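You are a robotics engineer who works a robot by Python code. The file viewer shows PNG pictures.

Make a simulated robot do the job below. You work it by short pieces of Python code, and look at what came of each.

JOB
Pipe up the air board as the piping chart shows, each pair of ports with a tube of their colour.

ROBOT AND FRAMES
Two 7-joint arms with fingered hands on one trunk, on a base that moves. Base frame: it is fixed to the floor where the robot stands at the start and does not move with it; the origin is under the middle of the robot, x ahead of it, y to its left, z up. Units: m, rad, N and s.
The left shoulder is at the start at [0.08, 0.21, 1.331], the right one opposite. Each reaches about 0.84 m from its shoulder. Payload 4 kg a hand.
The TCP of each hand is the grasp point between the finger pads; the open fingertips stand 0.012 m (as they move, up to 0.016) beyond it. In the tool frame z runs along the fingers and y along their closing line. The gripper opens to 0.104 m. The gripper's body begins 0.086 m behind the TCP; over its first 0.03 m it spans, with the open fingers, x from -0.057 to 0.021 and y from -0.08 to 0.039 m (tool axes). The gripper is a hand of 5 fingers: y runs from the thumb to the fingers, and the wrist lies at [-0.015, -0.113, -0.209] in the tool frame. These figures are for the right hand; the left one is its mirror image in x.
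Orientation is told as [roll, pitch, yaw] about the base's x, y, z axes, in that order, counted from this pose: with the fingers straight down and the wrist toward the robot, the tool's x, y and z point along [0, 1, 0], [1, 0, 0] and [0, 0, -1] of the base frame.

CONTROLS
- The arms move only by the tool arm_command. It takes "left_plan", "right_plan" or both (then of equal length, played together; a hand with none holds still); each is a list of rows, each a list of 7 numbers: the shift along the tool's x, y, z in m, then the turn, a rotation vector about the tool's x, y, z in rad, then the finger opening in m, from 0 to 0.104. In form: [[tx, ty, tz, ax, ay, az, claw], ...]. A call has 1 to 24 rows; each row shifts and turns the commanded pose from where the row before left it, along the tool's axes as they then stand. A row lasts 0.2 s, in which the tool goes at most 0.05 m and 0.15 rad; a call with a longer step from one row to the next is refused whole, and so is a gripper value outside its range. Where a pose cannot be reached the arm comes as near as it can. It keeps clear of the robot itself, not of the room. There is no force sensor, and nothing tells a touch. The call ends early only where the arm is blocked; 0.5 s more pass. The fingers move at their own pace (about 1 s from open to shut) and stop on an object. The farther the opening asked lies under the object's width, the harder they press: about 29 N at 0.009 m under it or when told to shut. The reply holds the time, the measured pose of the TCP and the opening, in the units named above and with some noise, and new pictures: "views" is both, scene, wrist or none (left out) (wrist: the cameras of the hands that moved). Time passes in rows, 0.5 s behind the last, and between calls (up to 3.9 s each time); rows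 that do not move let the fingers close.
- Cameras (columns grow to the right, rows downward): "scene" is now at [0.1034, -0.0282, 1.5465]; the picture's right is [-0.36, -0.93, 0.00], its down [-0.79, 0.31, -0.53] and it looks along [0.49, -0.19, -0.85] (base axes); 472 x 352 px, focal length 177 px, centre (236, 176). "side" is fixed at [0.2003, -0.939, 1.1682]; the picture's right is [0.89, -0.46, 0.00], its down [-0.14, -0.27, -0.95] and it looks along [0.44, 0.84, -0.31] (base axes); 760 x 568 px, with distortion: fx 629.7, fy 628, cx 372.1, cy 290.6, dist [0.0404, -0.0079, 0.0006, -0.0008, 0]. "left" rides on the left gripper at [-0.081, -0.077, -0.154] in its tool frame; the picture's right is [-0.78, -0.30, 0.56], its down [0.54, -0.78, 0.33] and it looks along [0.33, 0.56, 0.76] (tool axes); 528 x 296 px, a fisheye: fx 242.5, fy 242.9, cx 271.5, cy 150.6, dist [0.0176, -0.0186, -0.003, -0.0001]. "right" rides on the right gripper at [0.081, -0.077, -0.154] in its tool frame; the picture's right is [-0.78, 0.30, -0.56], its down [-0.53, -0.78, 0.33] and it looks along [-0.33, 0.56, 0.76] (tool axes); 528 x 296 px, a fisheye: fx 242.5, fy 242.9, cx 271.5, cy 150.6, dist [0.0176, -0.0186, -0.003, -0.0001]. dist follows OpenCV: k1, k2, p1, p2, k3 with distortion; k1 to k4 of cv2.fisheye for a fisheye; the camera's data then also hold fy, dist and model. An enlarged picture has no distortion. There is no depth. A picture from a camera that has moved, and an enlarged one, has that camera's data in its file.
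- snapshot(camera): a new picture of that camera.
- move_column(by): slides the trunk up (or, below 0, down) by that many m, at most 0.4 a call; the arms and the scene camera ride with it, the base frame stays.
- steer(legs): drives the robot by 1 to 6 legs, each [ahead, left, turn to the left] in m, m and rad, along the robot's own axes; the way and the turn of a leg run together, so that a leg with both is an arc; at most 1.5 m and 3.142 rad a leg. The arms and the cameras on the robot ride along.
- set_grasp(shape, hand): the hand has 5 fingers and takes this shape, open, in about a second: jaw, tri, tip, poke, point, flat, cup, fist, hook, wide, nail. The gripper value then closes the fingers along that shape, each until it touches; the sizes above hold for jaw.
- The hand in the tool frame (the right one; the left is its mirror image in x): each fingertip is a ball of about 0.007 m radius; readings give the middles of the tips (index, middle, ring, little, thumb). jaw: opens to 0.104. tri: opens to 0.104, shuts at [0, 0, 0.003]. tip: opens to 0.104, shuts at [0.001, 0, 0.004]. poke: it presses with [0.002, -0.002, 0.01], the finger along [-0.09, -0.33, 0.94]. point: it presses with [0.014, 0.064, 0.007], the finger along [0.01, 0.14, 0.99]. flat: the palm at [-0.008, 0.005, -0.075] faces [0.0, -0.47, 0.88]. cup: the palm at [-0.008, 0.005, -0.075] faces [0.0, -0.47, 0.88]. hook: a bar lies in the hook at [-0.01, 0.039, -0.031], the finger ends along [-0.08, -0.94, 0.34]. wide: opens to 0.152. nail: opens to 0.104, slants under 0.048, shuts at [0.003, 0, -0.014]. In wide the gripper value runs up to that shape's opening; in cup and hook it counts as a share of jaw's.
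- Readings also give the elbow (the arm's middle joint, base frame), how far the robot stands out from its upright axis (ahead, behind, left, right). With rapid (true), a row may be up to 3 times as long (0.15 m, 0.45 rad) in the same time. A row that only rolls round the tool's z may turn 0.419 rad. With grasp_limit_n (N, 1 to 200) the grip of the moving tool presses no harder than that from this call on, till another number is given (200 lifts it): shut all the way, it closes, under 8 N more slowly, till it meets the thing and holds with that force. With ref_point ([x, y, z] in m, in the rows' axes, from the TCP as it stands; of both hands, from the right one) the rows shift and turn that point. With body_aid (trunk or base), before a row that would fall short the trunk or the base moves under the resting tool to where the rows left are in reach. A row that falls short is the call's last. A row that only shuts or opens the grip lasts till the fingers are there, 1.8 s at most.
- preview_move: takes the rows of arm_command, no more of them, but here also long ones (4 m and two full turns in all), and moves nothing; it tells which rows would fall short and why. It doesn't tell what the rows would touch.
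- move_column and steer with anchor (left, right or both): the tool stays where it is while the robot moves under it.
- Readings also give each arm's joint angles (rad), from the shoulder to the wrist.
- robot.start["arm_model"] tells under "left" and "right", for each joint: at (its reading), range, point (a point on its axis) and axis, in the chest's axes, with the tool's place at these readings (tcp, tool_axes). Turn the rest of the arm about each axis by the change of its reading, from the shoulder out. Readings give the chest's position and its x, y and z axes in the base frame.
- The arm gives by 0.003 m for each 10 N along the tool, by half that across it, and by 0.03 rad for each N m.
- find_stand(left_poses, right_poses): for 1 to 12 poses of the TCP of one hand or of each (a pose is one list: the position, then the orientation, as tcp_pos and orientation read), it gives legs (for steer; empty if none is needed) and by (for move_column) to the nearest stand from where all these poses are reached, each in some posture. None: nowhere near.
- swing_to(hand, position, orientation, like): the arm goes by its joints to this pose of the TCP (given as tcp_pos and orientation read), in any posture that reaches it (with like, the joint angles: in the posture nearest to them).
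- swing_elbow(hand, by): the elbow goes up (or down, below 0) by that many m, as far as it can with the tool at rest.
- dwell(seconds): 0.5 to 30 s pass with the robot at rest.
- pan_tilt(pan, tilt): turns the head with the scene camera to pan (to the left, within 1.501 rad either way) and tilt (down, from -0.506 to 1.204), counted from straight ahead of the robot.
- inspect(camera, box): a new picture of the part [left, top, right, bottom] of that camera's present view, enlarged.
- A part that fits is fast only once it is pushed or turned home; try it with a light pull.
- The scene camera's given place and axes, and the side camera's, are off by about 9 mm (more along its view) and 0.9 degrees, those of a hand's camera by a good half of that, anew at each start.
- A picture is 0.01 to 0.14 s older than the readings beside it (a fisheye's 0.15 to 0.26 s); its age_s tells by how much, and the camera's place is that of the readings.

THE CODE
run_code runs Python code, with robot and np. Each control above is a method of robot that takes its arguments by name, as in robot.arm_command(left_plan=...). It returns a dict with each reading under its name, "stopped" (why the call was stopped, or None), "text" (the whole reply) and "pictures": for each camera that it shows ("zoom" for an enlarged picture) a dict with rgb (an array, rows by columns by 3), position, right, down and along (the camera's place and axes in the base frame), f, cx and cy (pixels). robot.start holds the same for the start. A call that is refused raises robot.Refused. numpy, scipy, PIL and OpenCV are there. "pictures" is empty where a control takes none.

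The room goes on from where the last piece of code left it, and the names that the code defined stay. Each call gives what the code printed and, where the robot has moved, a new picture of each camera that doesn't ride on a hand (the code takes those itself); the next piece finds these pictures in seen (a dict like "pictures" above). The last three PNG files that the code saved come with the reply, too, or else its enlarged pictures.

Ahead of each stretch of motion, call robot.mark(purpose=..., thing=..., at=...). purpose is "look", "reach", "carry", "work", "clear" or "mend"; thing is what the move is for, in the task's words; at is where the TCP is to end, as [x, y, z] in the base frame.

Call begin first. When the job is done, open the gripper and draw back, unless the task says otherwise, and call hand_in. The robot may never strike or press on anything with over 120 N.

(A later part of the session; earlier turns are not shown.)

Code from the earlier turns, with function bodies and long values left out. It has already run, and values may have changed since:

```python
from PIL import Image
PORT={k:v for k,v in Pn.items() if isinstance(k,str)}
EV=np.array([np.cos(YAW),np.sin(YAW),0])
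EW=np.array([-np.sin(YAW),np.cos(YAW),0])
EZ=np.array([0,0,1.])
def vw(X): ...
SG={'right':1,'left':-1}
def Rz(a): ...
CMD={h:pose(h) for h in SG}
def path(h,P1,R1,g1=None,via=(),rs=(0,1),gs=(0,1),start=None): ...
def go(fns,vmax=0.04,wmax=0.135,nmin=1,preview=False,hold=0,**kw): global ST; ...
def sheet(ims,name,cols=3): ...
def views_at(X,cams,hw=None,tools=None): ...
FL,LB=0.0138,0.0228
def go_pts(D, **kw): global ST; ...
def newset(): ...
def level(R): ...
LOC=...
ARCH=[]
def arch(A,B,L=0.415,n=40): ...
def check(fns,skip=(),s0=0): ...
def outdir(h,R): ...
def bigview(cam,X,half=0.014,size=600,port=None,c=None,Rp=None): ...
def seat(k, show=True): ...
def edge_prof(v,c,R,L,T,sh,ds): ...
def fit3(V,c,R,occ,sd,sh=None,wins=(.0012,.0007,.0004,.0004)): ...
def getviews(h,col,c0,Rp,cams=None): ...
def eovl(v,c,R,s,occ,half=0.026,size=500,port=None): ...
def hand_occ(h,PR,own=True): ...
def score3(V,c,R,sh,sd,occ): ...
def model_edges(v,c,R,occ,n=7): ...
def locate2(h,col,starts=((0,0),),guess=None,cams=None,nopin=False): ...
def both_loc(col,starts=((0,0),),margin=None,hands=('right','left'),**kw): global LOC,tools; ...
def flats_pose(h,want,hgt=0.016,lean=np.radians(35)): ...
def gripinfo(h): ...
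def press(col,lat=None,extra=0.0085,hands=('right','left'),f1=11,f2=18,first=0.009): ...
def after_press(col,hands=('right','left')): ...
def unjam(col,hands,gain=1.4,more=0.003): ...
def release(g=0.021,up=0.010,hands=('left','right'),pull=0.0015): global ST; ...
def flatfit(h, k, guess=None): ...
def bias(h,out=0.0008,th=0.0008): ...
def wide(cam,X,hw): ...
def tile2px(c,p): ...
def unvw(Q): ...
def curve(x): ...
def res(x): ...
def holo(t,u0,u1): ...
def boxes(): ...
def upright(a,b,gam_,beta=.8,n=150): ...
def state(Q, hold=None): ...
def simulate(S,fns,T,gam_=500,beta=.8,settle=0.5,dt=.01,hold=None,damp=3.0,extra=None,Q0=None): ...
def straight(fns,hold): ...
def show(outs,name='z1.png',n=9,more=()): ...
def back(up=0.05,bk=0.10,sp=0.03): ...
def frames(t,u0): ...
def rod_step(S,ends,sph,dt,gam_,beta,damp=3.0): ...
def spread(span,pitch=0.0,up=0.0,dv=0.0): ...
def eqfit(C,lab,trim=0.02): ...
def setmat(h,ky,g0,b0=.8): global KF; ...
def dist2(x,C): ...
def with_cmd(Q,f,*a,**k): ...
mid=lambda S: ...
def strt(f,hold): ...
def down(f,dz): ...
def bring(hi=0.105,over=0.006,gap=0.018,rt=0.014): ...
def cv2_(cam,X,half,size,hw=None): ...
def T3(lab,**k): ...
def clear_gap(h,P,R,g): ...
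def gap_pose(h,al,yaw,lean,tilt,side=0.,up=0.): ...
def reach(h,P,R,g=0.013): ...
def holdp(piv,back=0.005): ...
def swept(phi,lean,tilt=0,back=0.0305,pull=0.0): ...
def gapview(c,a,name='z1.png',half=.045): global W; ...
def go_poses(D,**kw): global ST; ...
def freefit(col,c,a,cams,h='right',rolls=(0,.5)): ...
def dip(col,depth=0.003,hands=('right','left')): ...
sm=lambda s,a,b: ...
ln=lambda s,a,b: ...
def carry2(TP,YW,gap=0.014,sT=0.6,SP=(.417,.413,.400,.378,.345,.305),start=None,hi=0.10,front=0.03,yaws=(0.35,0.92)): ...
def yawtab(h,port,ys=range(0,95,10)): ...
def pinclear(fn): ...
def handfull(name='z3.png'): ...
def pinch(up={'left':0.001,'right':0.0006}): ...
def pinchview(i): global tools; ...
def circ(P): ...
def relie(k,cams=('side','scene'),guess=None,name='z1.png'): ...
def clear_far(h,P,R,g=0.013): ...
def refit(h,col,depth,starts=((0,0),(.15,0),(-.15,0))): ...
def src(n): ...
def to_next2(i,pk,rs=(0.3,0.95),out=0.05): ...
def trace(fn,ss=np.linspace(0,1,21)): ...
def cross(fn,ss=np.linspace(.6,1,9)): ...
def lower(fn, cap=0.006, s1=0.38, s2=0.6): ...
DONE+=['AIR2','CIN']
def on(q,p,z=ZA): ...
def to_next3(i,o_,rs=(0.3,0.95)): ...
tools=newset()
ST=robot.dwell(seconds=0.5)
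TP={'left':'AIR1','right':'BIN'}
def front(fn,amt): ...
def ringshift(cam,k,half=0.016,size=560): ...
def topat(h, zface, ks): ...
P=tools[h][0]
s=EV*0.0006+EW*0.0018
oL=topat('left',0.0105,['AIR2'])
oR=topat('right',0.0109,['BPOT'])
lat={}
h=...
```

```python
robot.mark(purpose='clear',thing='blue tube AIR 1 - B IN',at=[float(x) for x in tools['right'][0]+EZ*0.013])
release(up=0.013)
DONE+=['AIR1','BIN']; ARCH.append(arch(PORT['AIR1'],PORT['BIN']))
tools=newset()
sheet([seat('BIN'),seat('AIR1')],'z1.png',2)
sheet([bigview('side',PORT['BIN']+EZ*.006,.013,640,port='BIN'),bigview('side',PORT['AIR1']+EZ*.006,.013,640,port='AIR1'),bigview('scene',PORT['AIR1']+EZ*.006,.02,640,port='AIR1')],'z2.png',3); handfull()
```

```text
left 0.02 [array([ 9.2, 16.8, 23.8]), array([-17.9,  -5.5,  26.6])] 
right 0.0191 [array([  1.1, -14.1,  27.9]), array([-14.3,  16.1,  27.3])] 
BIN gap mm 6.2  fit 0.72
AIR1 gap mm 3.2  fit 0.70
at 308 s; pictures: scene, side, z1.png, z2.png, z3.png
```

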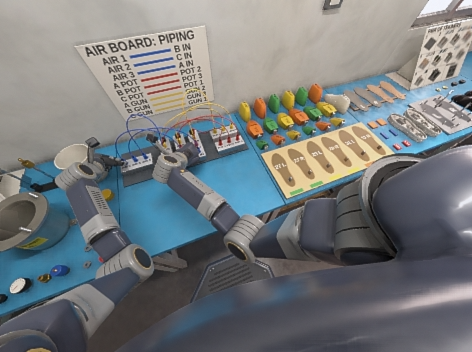

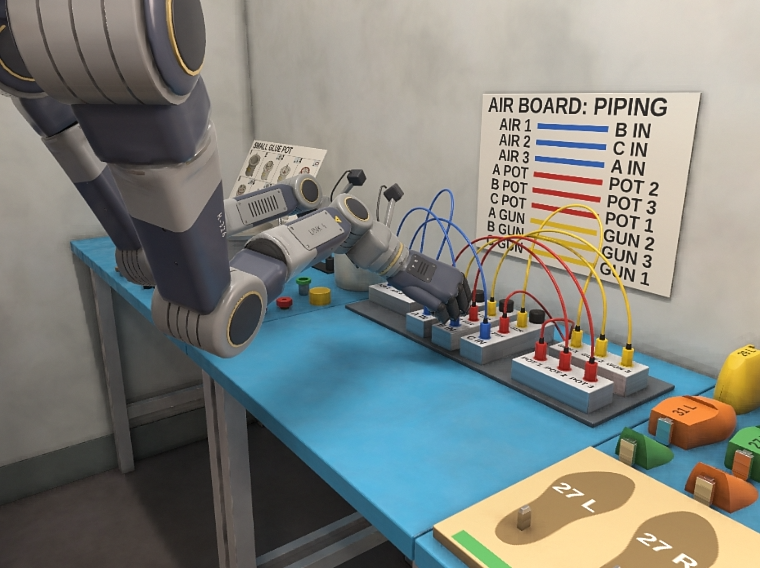

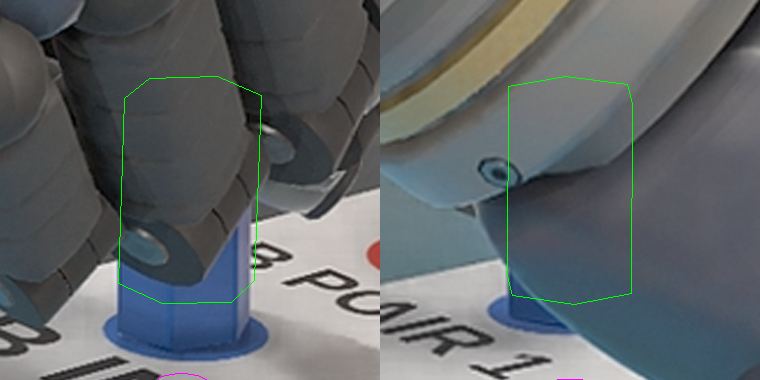

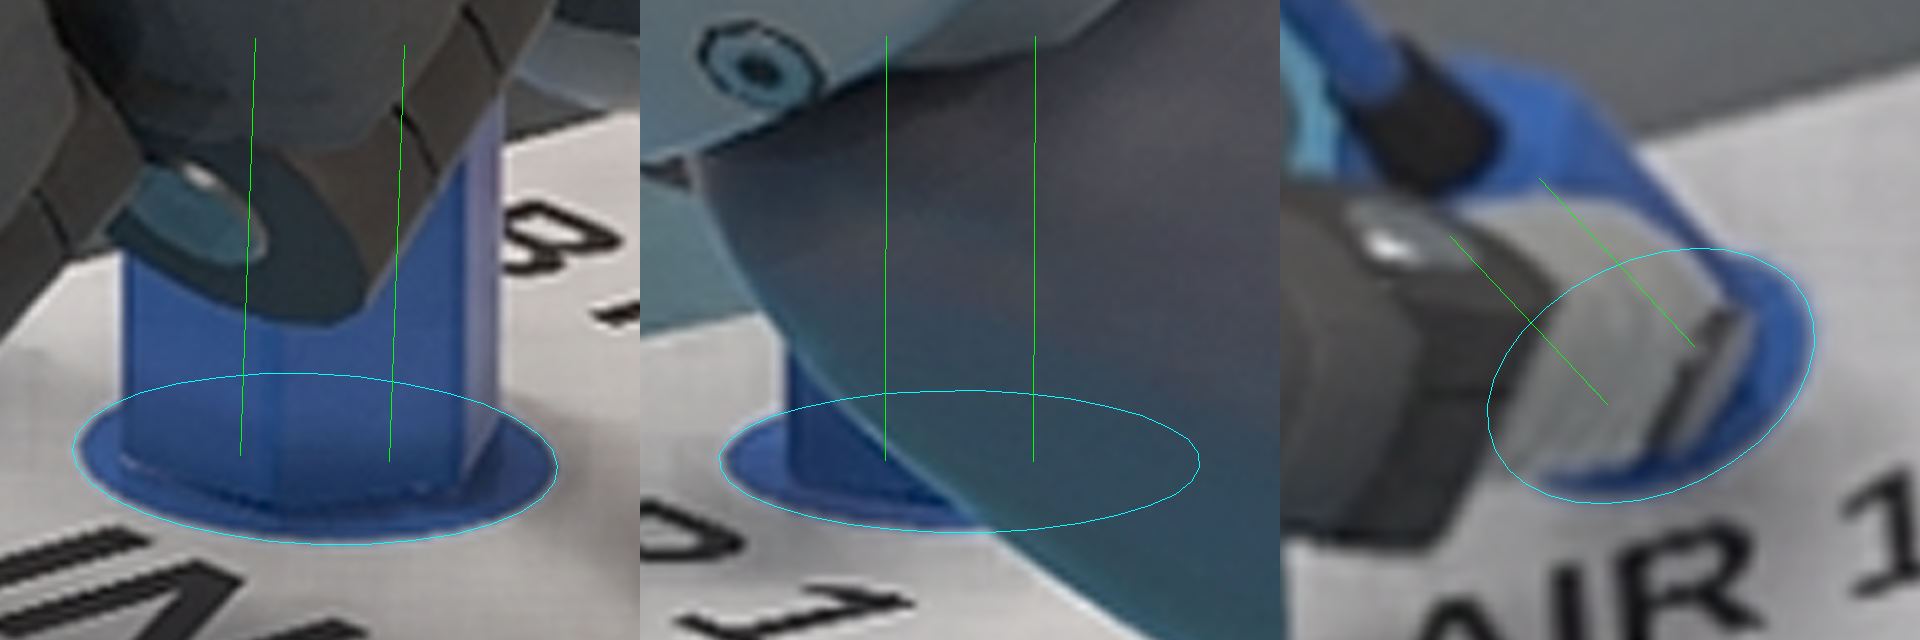

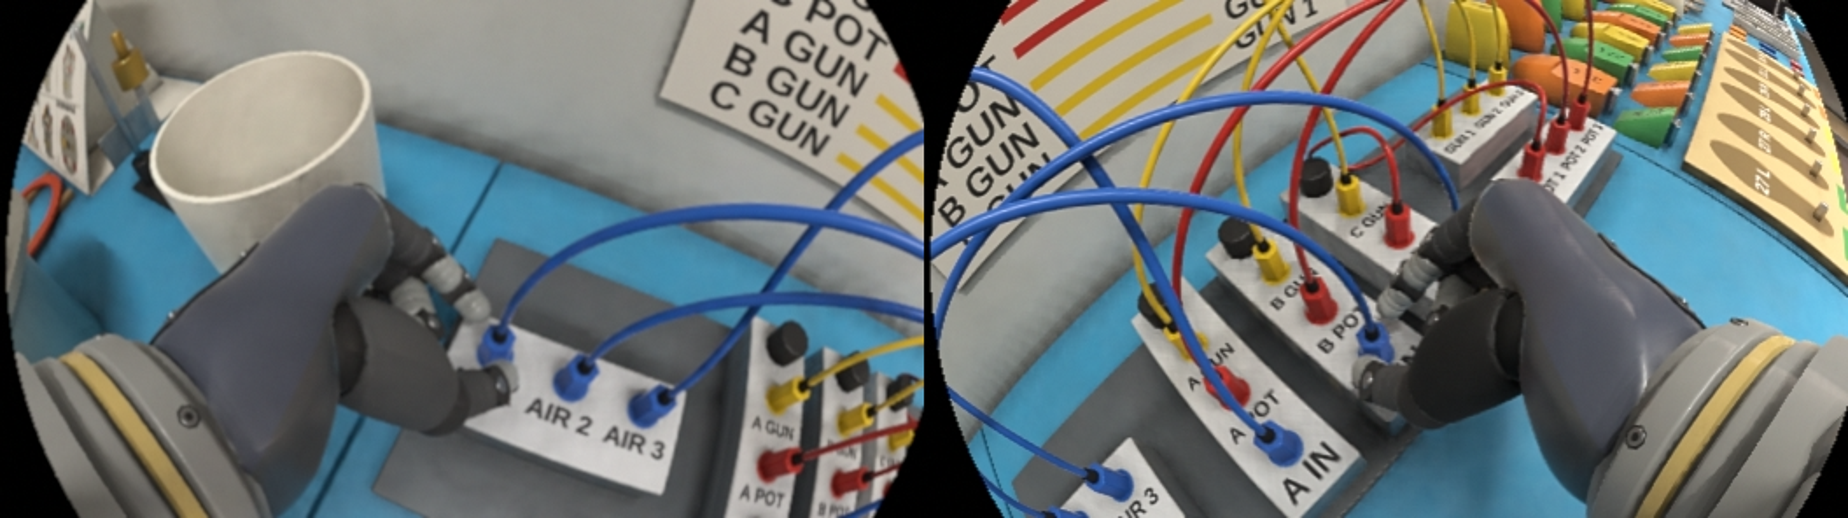

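```python
fn={}
for h,end,up in(('left',-EV*0.19+EW*0.02+EZ*0.19,0.02),('right',-EV*0.17-EW*0.10+EZ*0.19,0.004)):
    P0_,R0_=CMD[h]; o=outdir(h,R0_); R1=R0_ if h=='left' else Rz(np.radians(0))@R0_
    fn[h]=path(h,P0_+end,R1,0.07,via=[P0_+o*0.06+EZ*up,P0_+o*0.07-EV*0.07+EZ*0.06],gs=(.4,1))
check(fn); check(fn,s0=.1); print([round(float(min(clear_far('left',*fn['left'](s)[:2]))),3) for s in np.linspace(0,1,21)])
go(fn,preview=True)
```

```text
hands apart 0.125 s=0.00 {'right': '0.0003 BIN s=0.00 / 0.0060 arch8 s=0.00', 'left': '0.0027 AIR1 s=0.00 / 0.0138 arch8 s=0.00'}
hands apart 0.146 s=0.10 {'right': '0.0127 BIN s=0.10 / 0.0177 arch8 s=0.10', 'left': '0.0151 AIR1 s=0.10 / 0.0218 arch8 s=0.10'}
[0.021, 0.021, 0.019, 0.018, 0.017, 0.019, 0.022, 0.027, 0.033, 0.04, 0.048, 0.052, 0.051, 0.05, 0.051, 0.057, 0.066, 0.078, 0.093, 0.109, 0.126]
9 rows: every row is in reach
left fingertips at the last pose, as now bent (base frame): [[0.6, 0.115, 1.014], [0.557, 0.127, 1.051], [0.542, 0.136, 1.047], [0.532, 0.144, 1.045], [0.575, 0.089, 1.017]]
right fingertips at the last pose, as now bent (base frame): [[0.615, -0.279, 1.018], [0.569, -0.282, 1.052], [0.553, -0.289, 1.048], [0.541, -0.296, 1.046], [0.595, -0.25, 1.018]]
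at 308 s; pictures: scene, side
```

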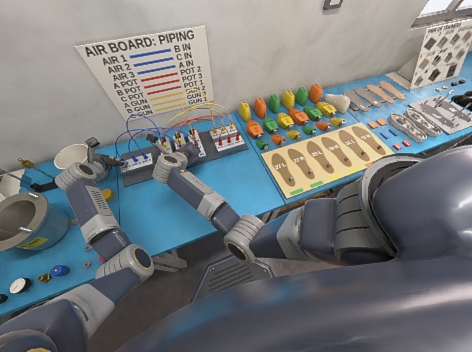

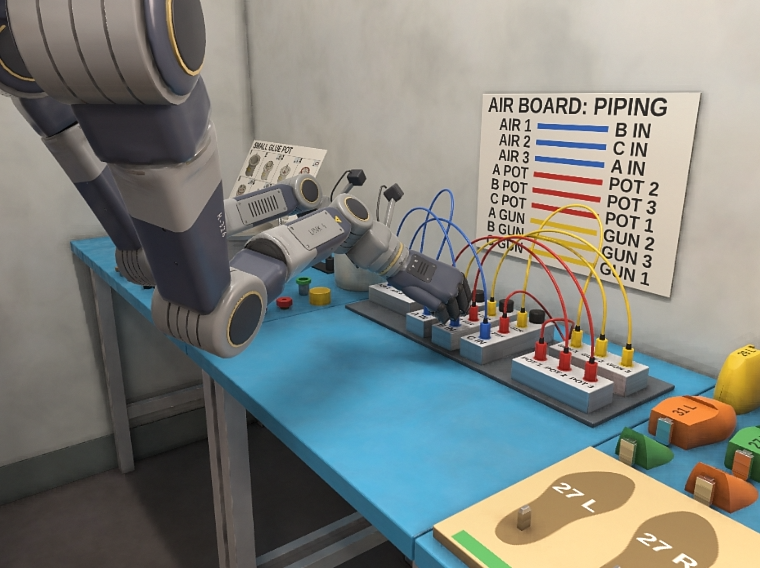

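```python
robot.mark(purpose='clear',thing='air board',at=[float(x) for x in fn['right'](1.)[0]])
go(fn,hold=2)
tools=newset(); KS=['AIR1','BIN','AIR2','CIN','AIR3','AIN','APOT','POT2','BPOT','POT3','CPOT','POT1','AGUN','GUN2','BGUN','GUN3','CGUN','GUN1']
ims=[seat(k).resize((320,320)) for k in KS]; sheet(ims,'z1.png',6)
p=robot.inspect(camera='side',box=[340,80,720,440])['pictures']['zoom']; Image.fromarray(p['rgb']).resize((1400,int(1400*p['rgb'].shape[0]/p['rgb'].shape[1])),Image.BICUBIC).save('z2.png')
p=robot.inspect(camera='scene',box=[70,20,260,190])['pictures']['zoom']; Image.fromarray(p['rgb']).resize((1400,int(1400*p['rgb'].shape[0]/p['rgb'].shape[1])),Image.BICUBIC).save('z3.png')
```

```text
left 11 rows; at [0.5944 0.0219 1.0179] err mm [-1.   1.6 -0.2] rot [ 0.003 -0.002 -0.001] open 0.0732 q [0.127, 0.405, 0.38, 2.14, 0.262, -1.759, 0.564]
right 11 rows; at [ 0.5592 -0.3485  1.023 ] err mm [-1.1 -1.5  2.8] rot [ 0.001  0.001 -0.001] open 0.0706 q [-1.059, 0.387, 0.375, 2.142, -0.967, -1.808, 1.47]
AIR1 gap mm 0.8  fit 0.13
BIN gap mm 1.1  fit 0.43
AIR2 gap mm 0.7  fit 0.12
CIN gap mm 0.6  fit 0.11
AIR3 gap mm 0.8  fit 0.20
AIN gap mm 0.9  fit 0.26
APOT gap mm 1.0  fit 0.37
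POT2 gap mm 0.8  fit 0.10
BPOT gap mm 0.9  fit 0.38
POT3 gap mm 0.8  fit 0.28
CPOT gap mm 1.1  fit 0.14
POT1 gap mm 1.1  fit 0.10
AGUN gap mm 0.9  fit 0.11
GUN2 gap mm 1.1  fit 0.08
BGUN gap mm 1.0  fit 0.11
GUN3 gap mm 1.0  fit 0.12
CGUN gap mm 1.0  fit 0.11
GUN1 gap mm 1.3  fit 0.09
at 310 s; pictures: scene, side, z1.png, z2.png, z3.png
```

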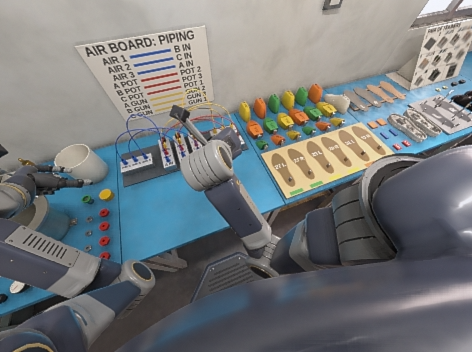

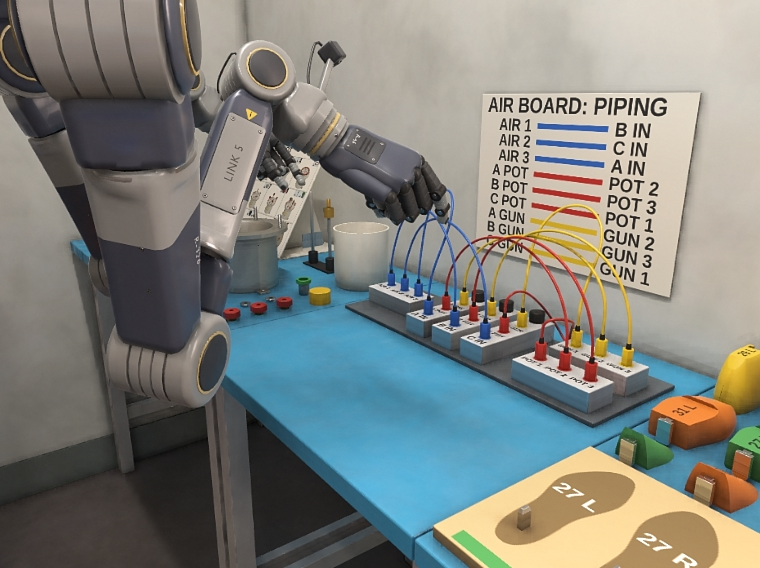

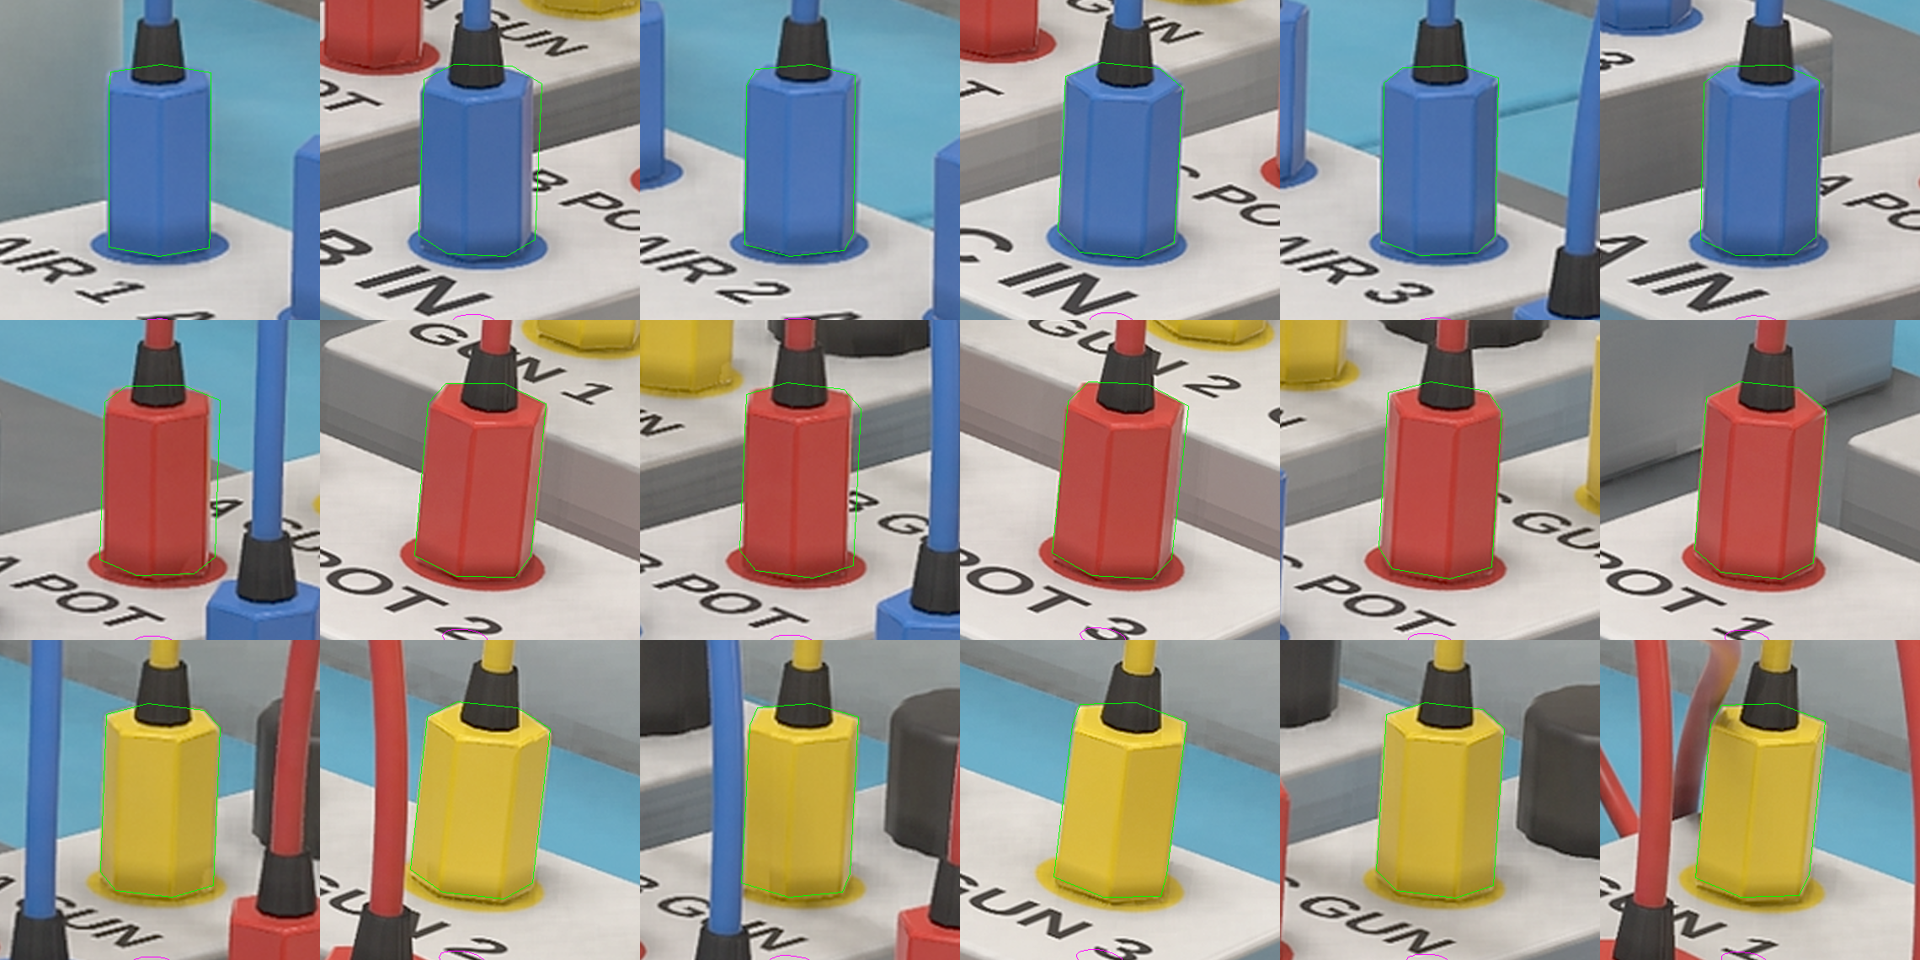

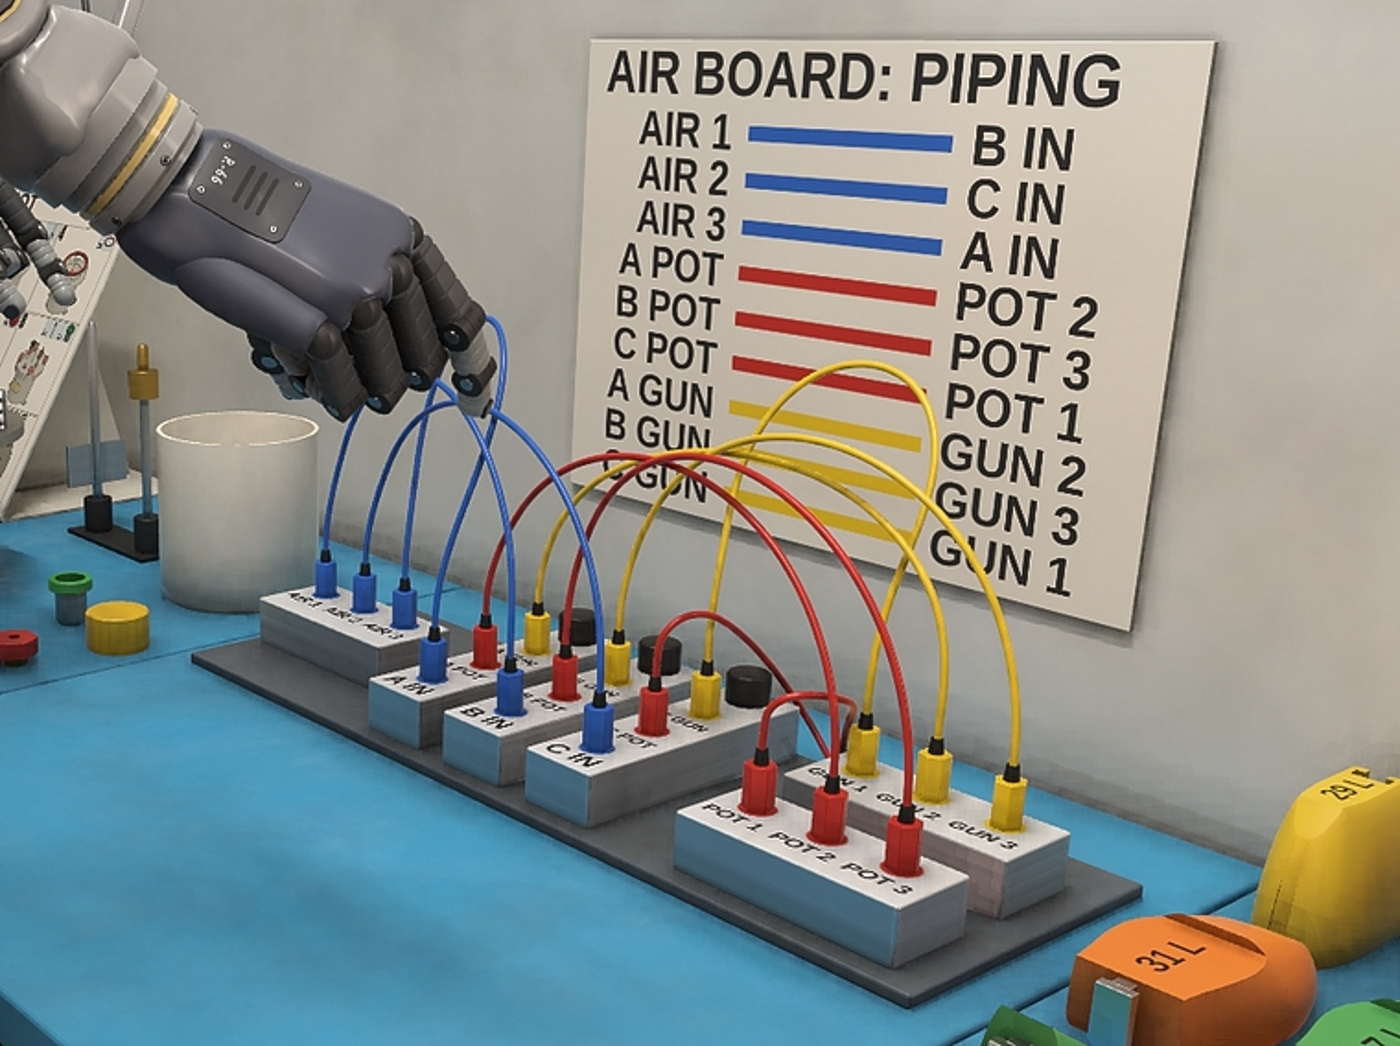

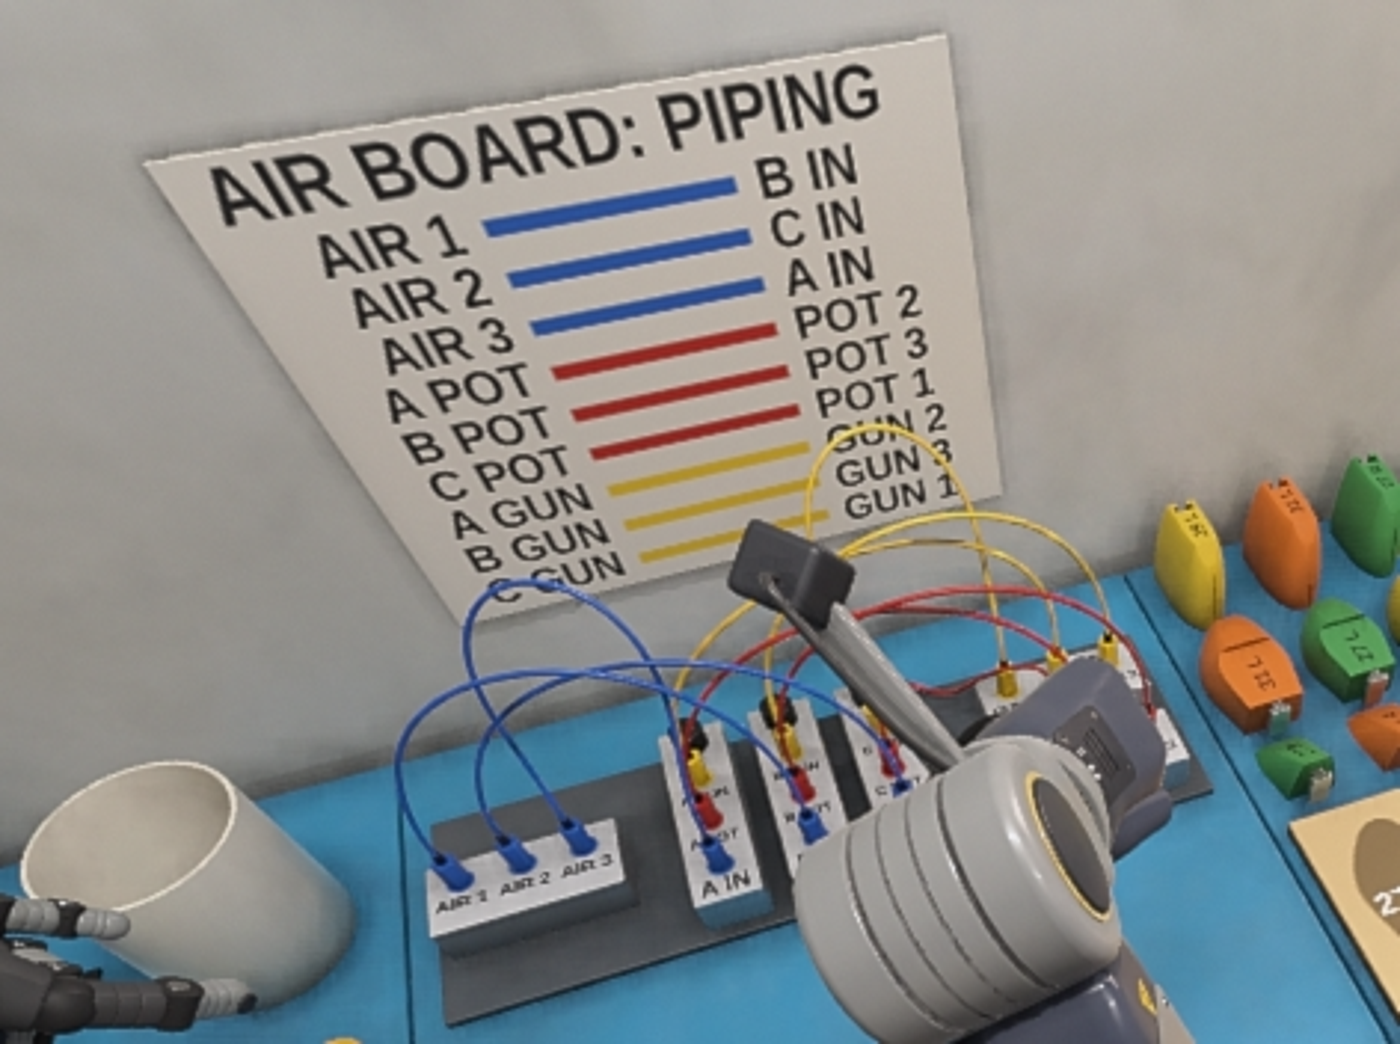

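Request:
hand_in()

```text
Handed in.
```

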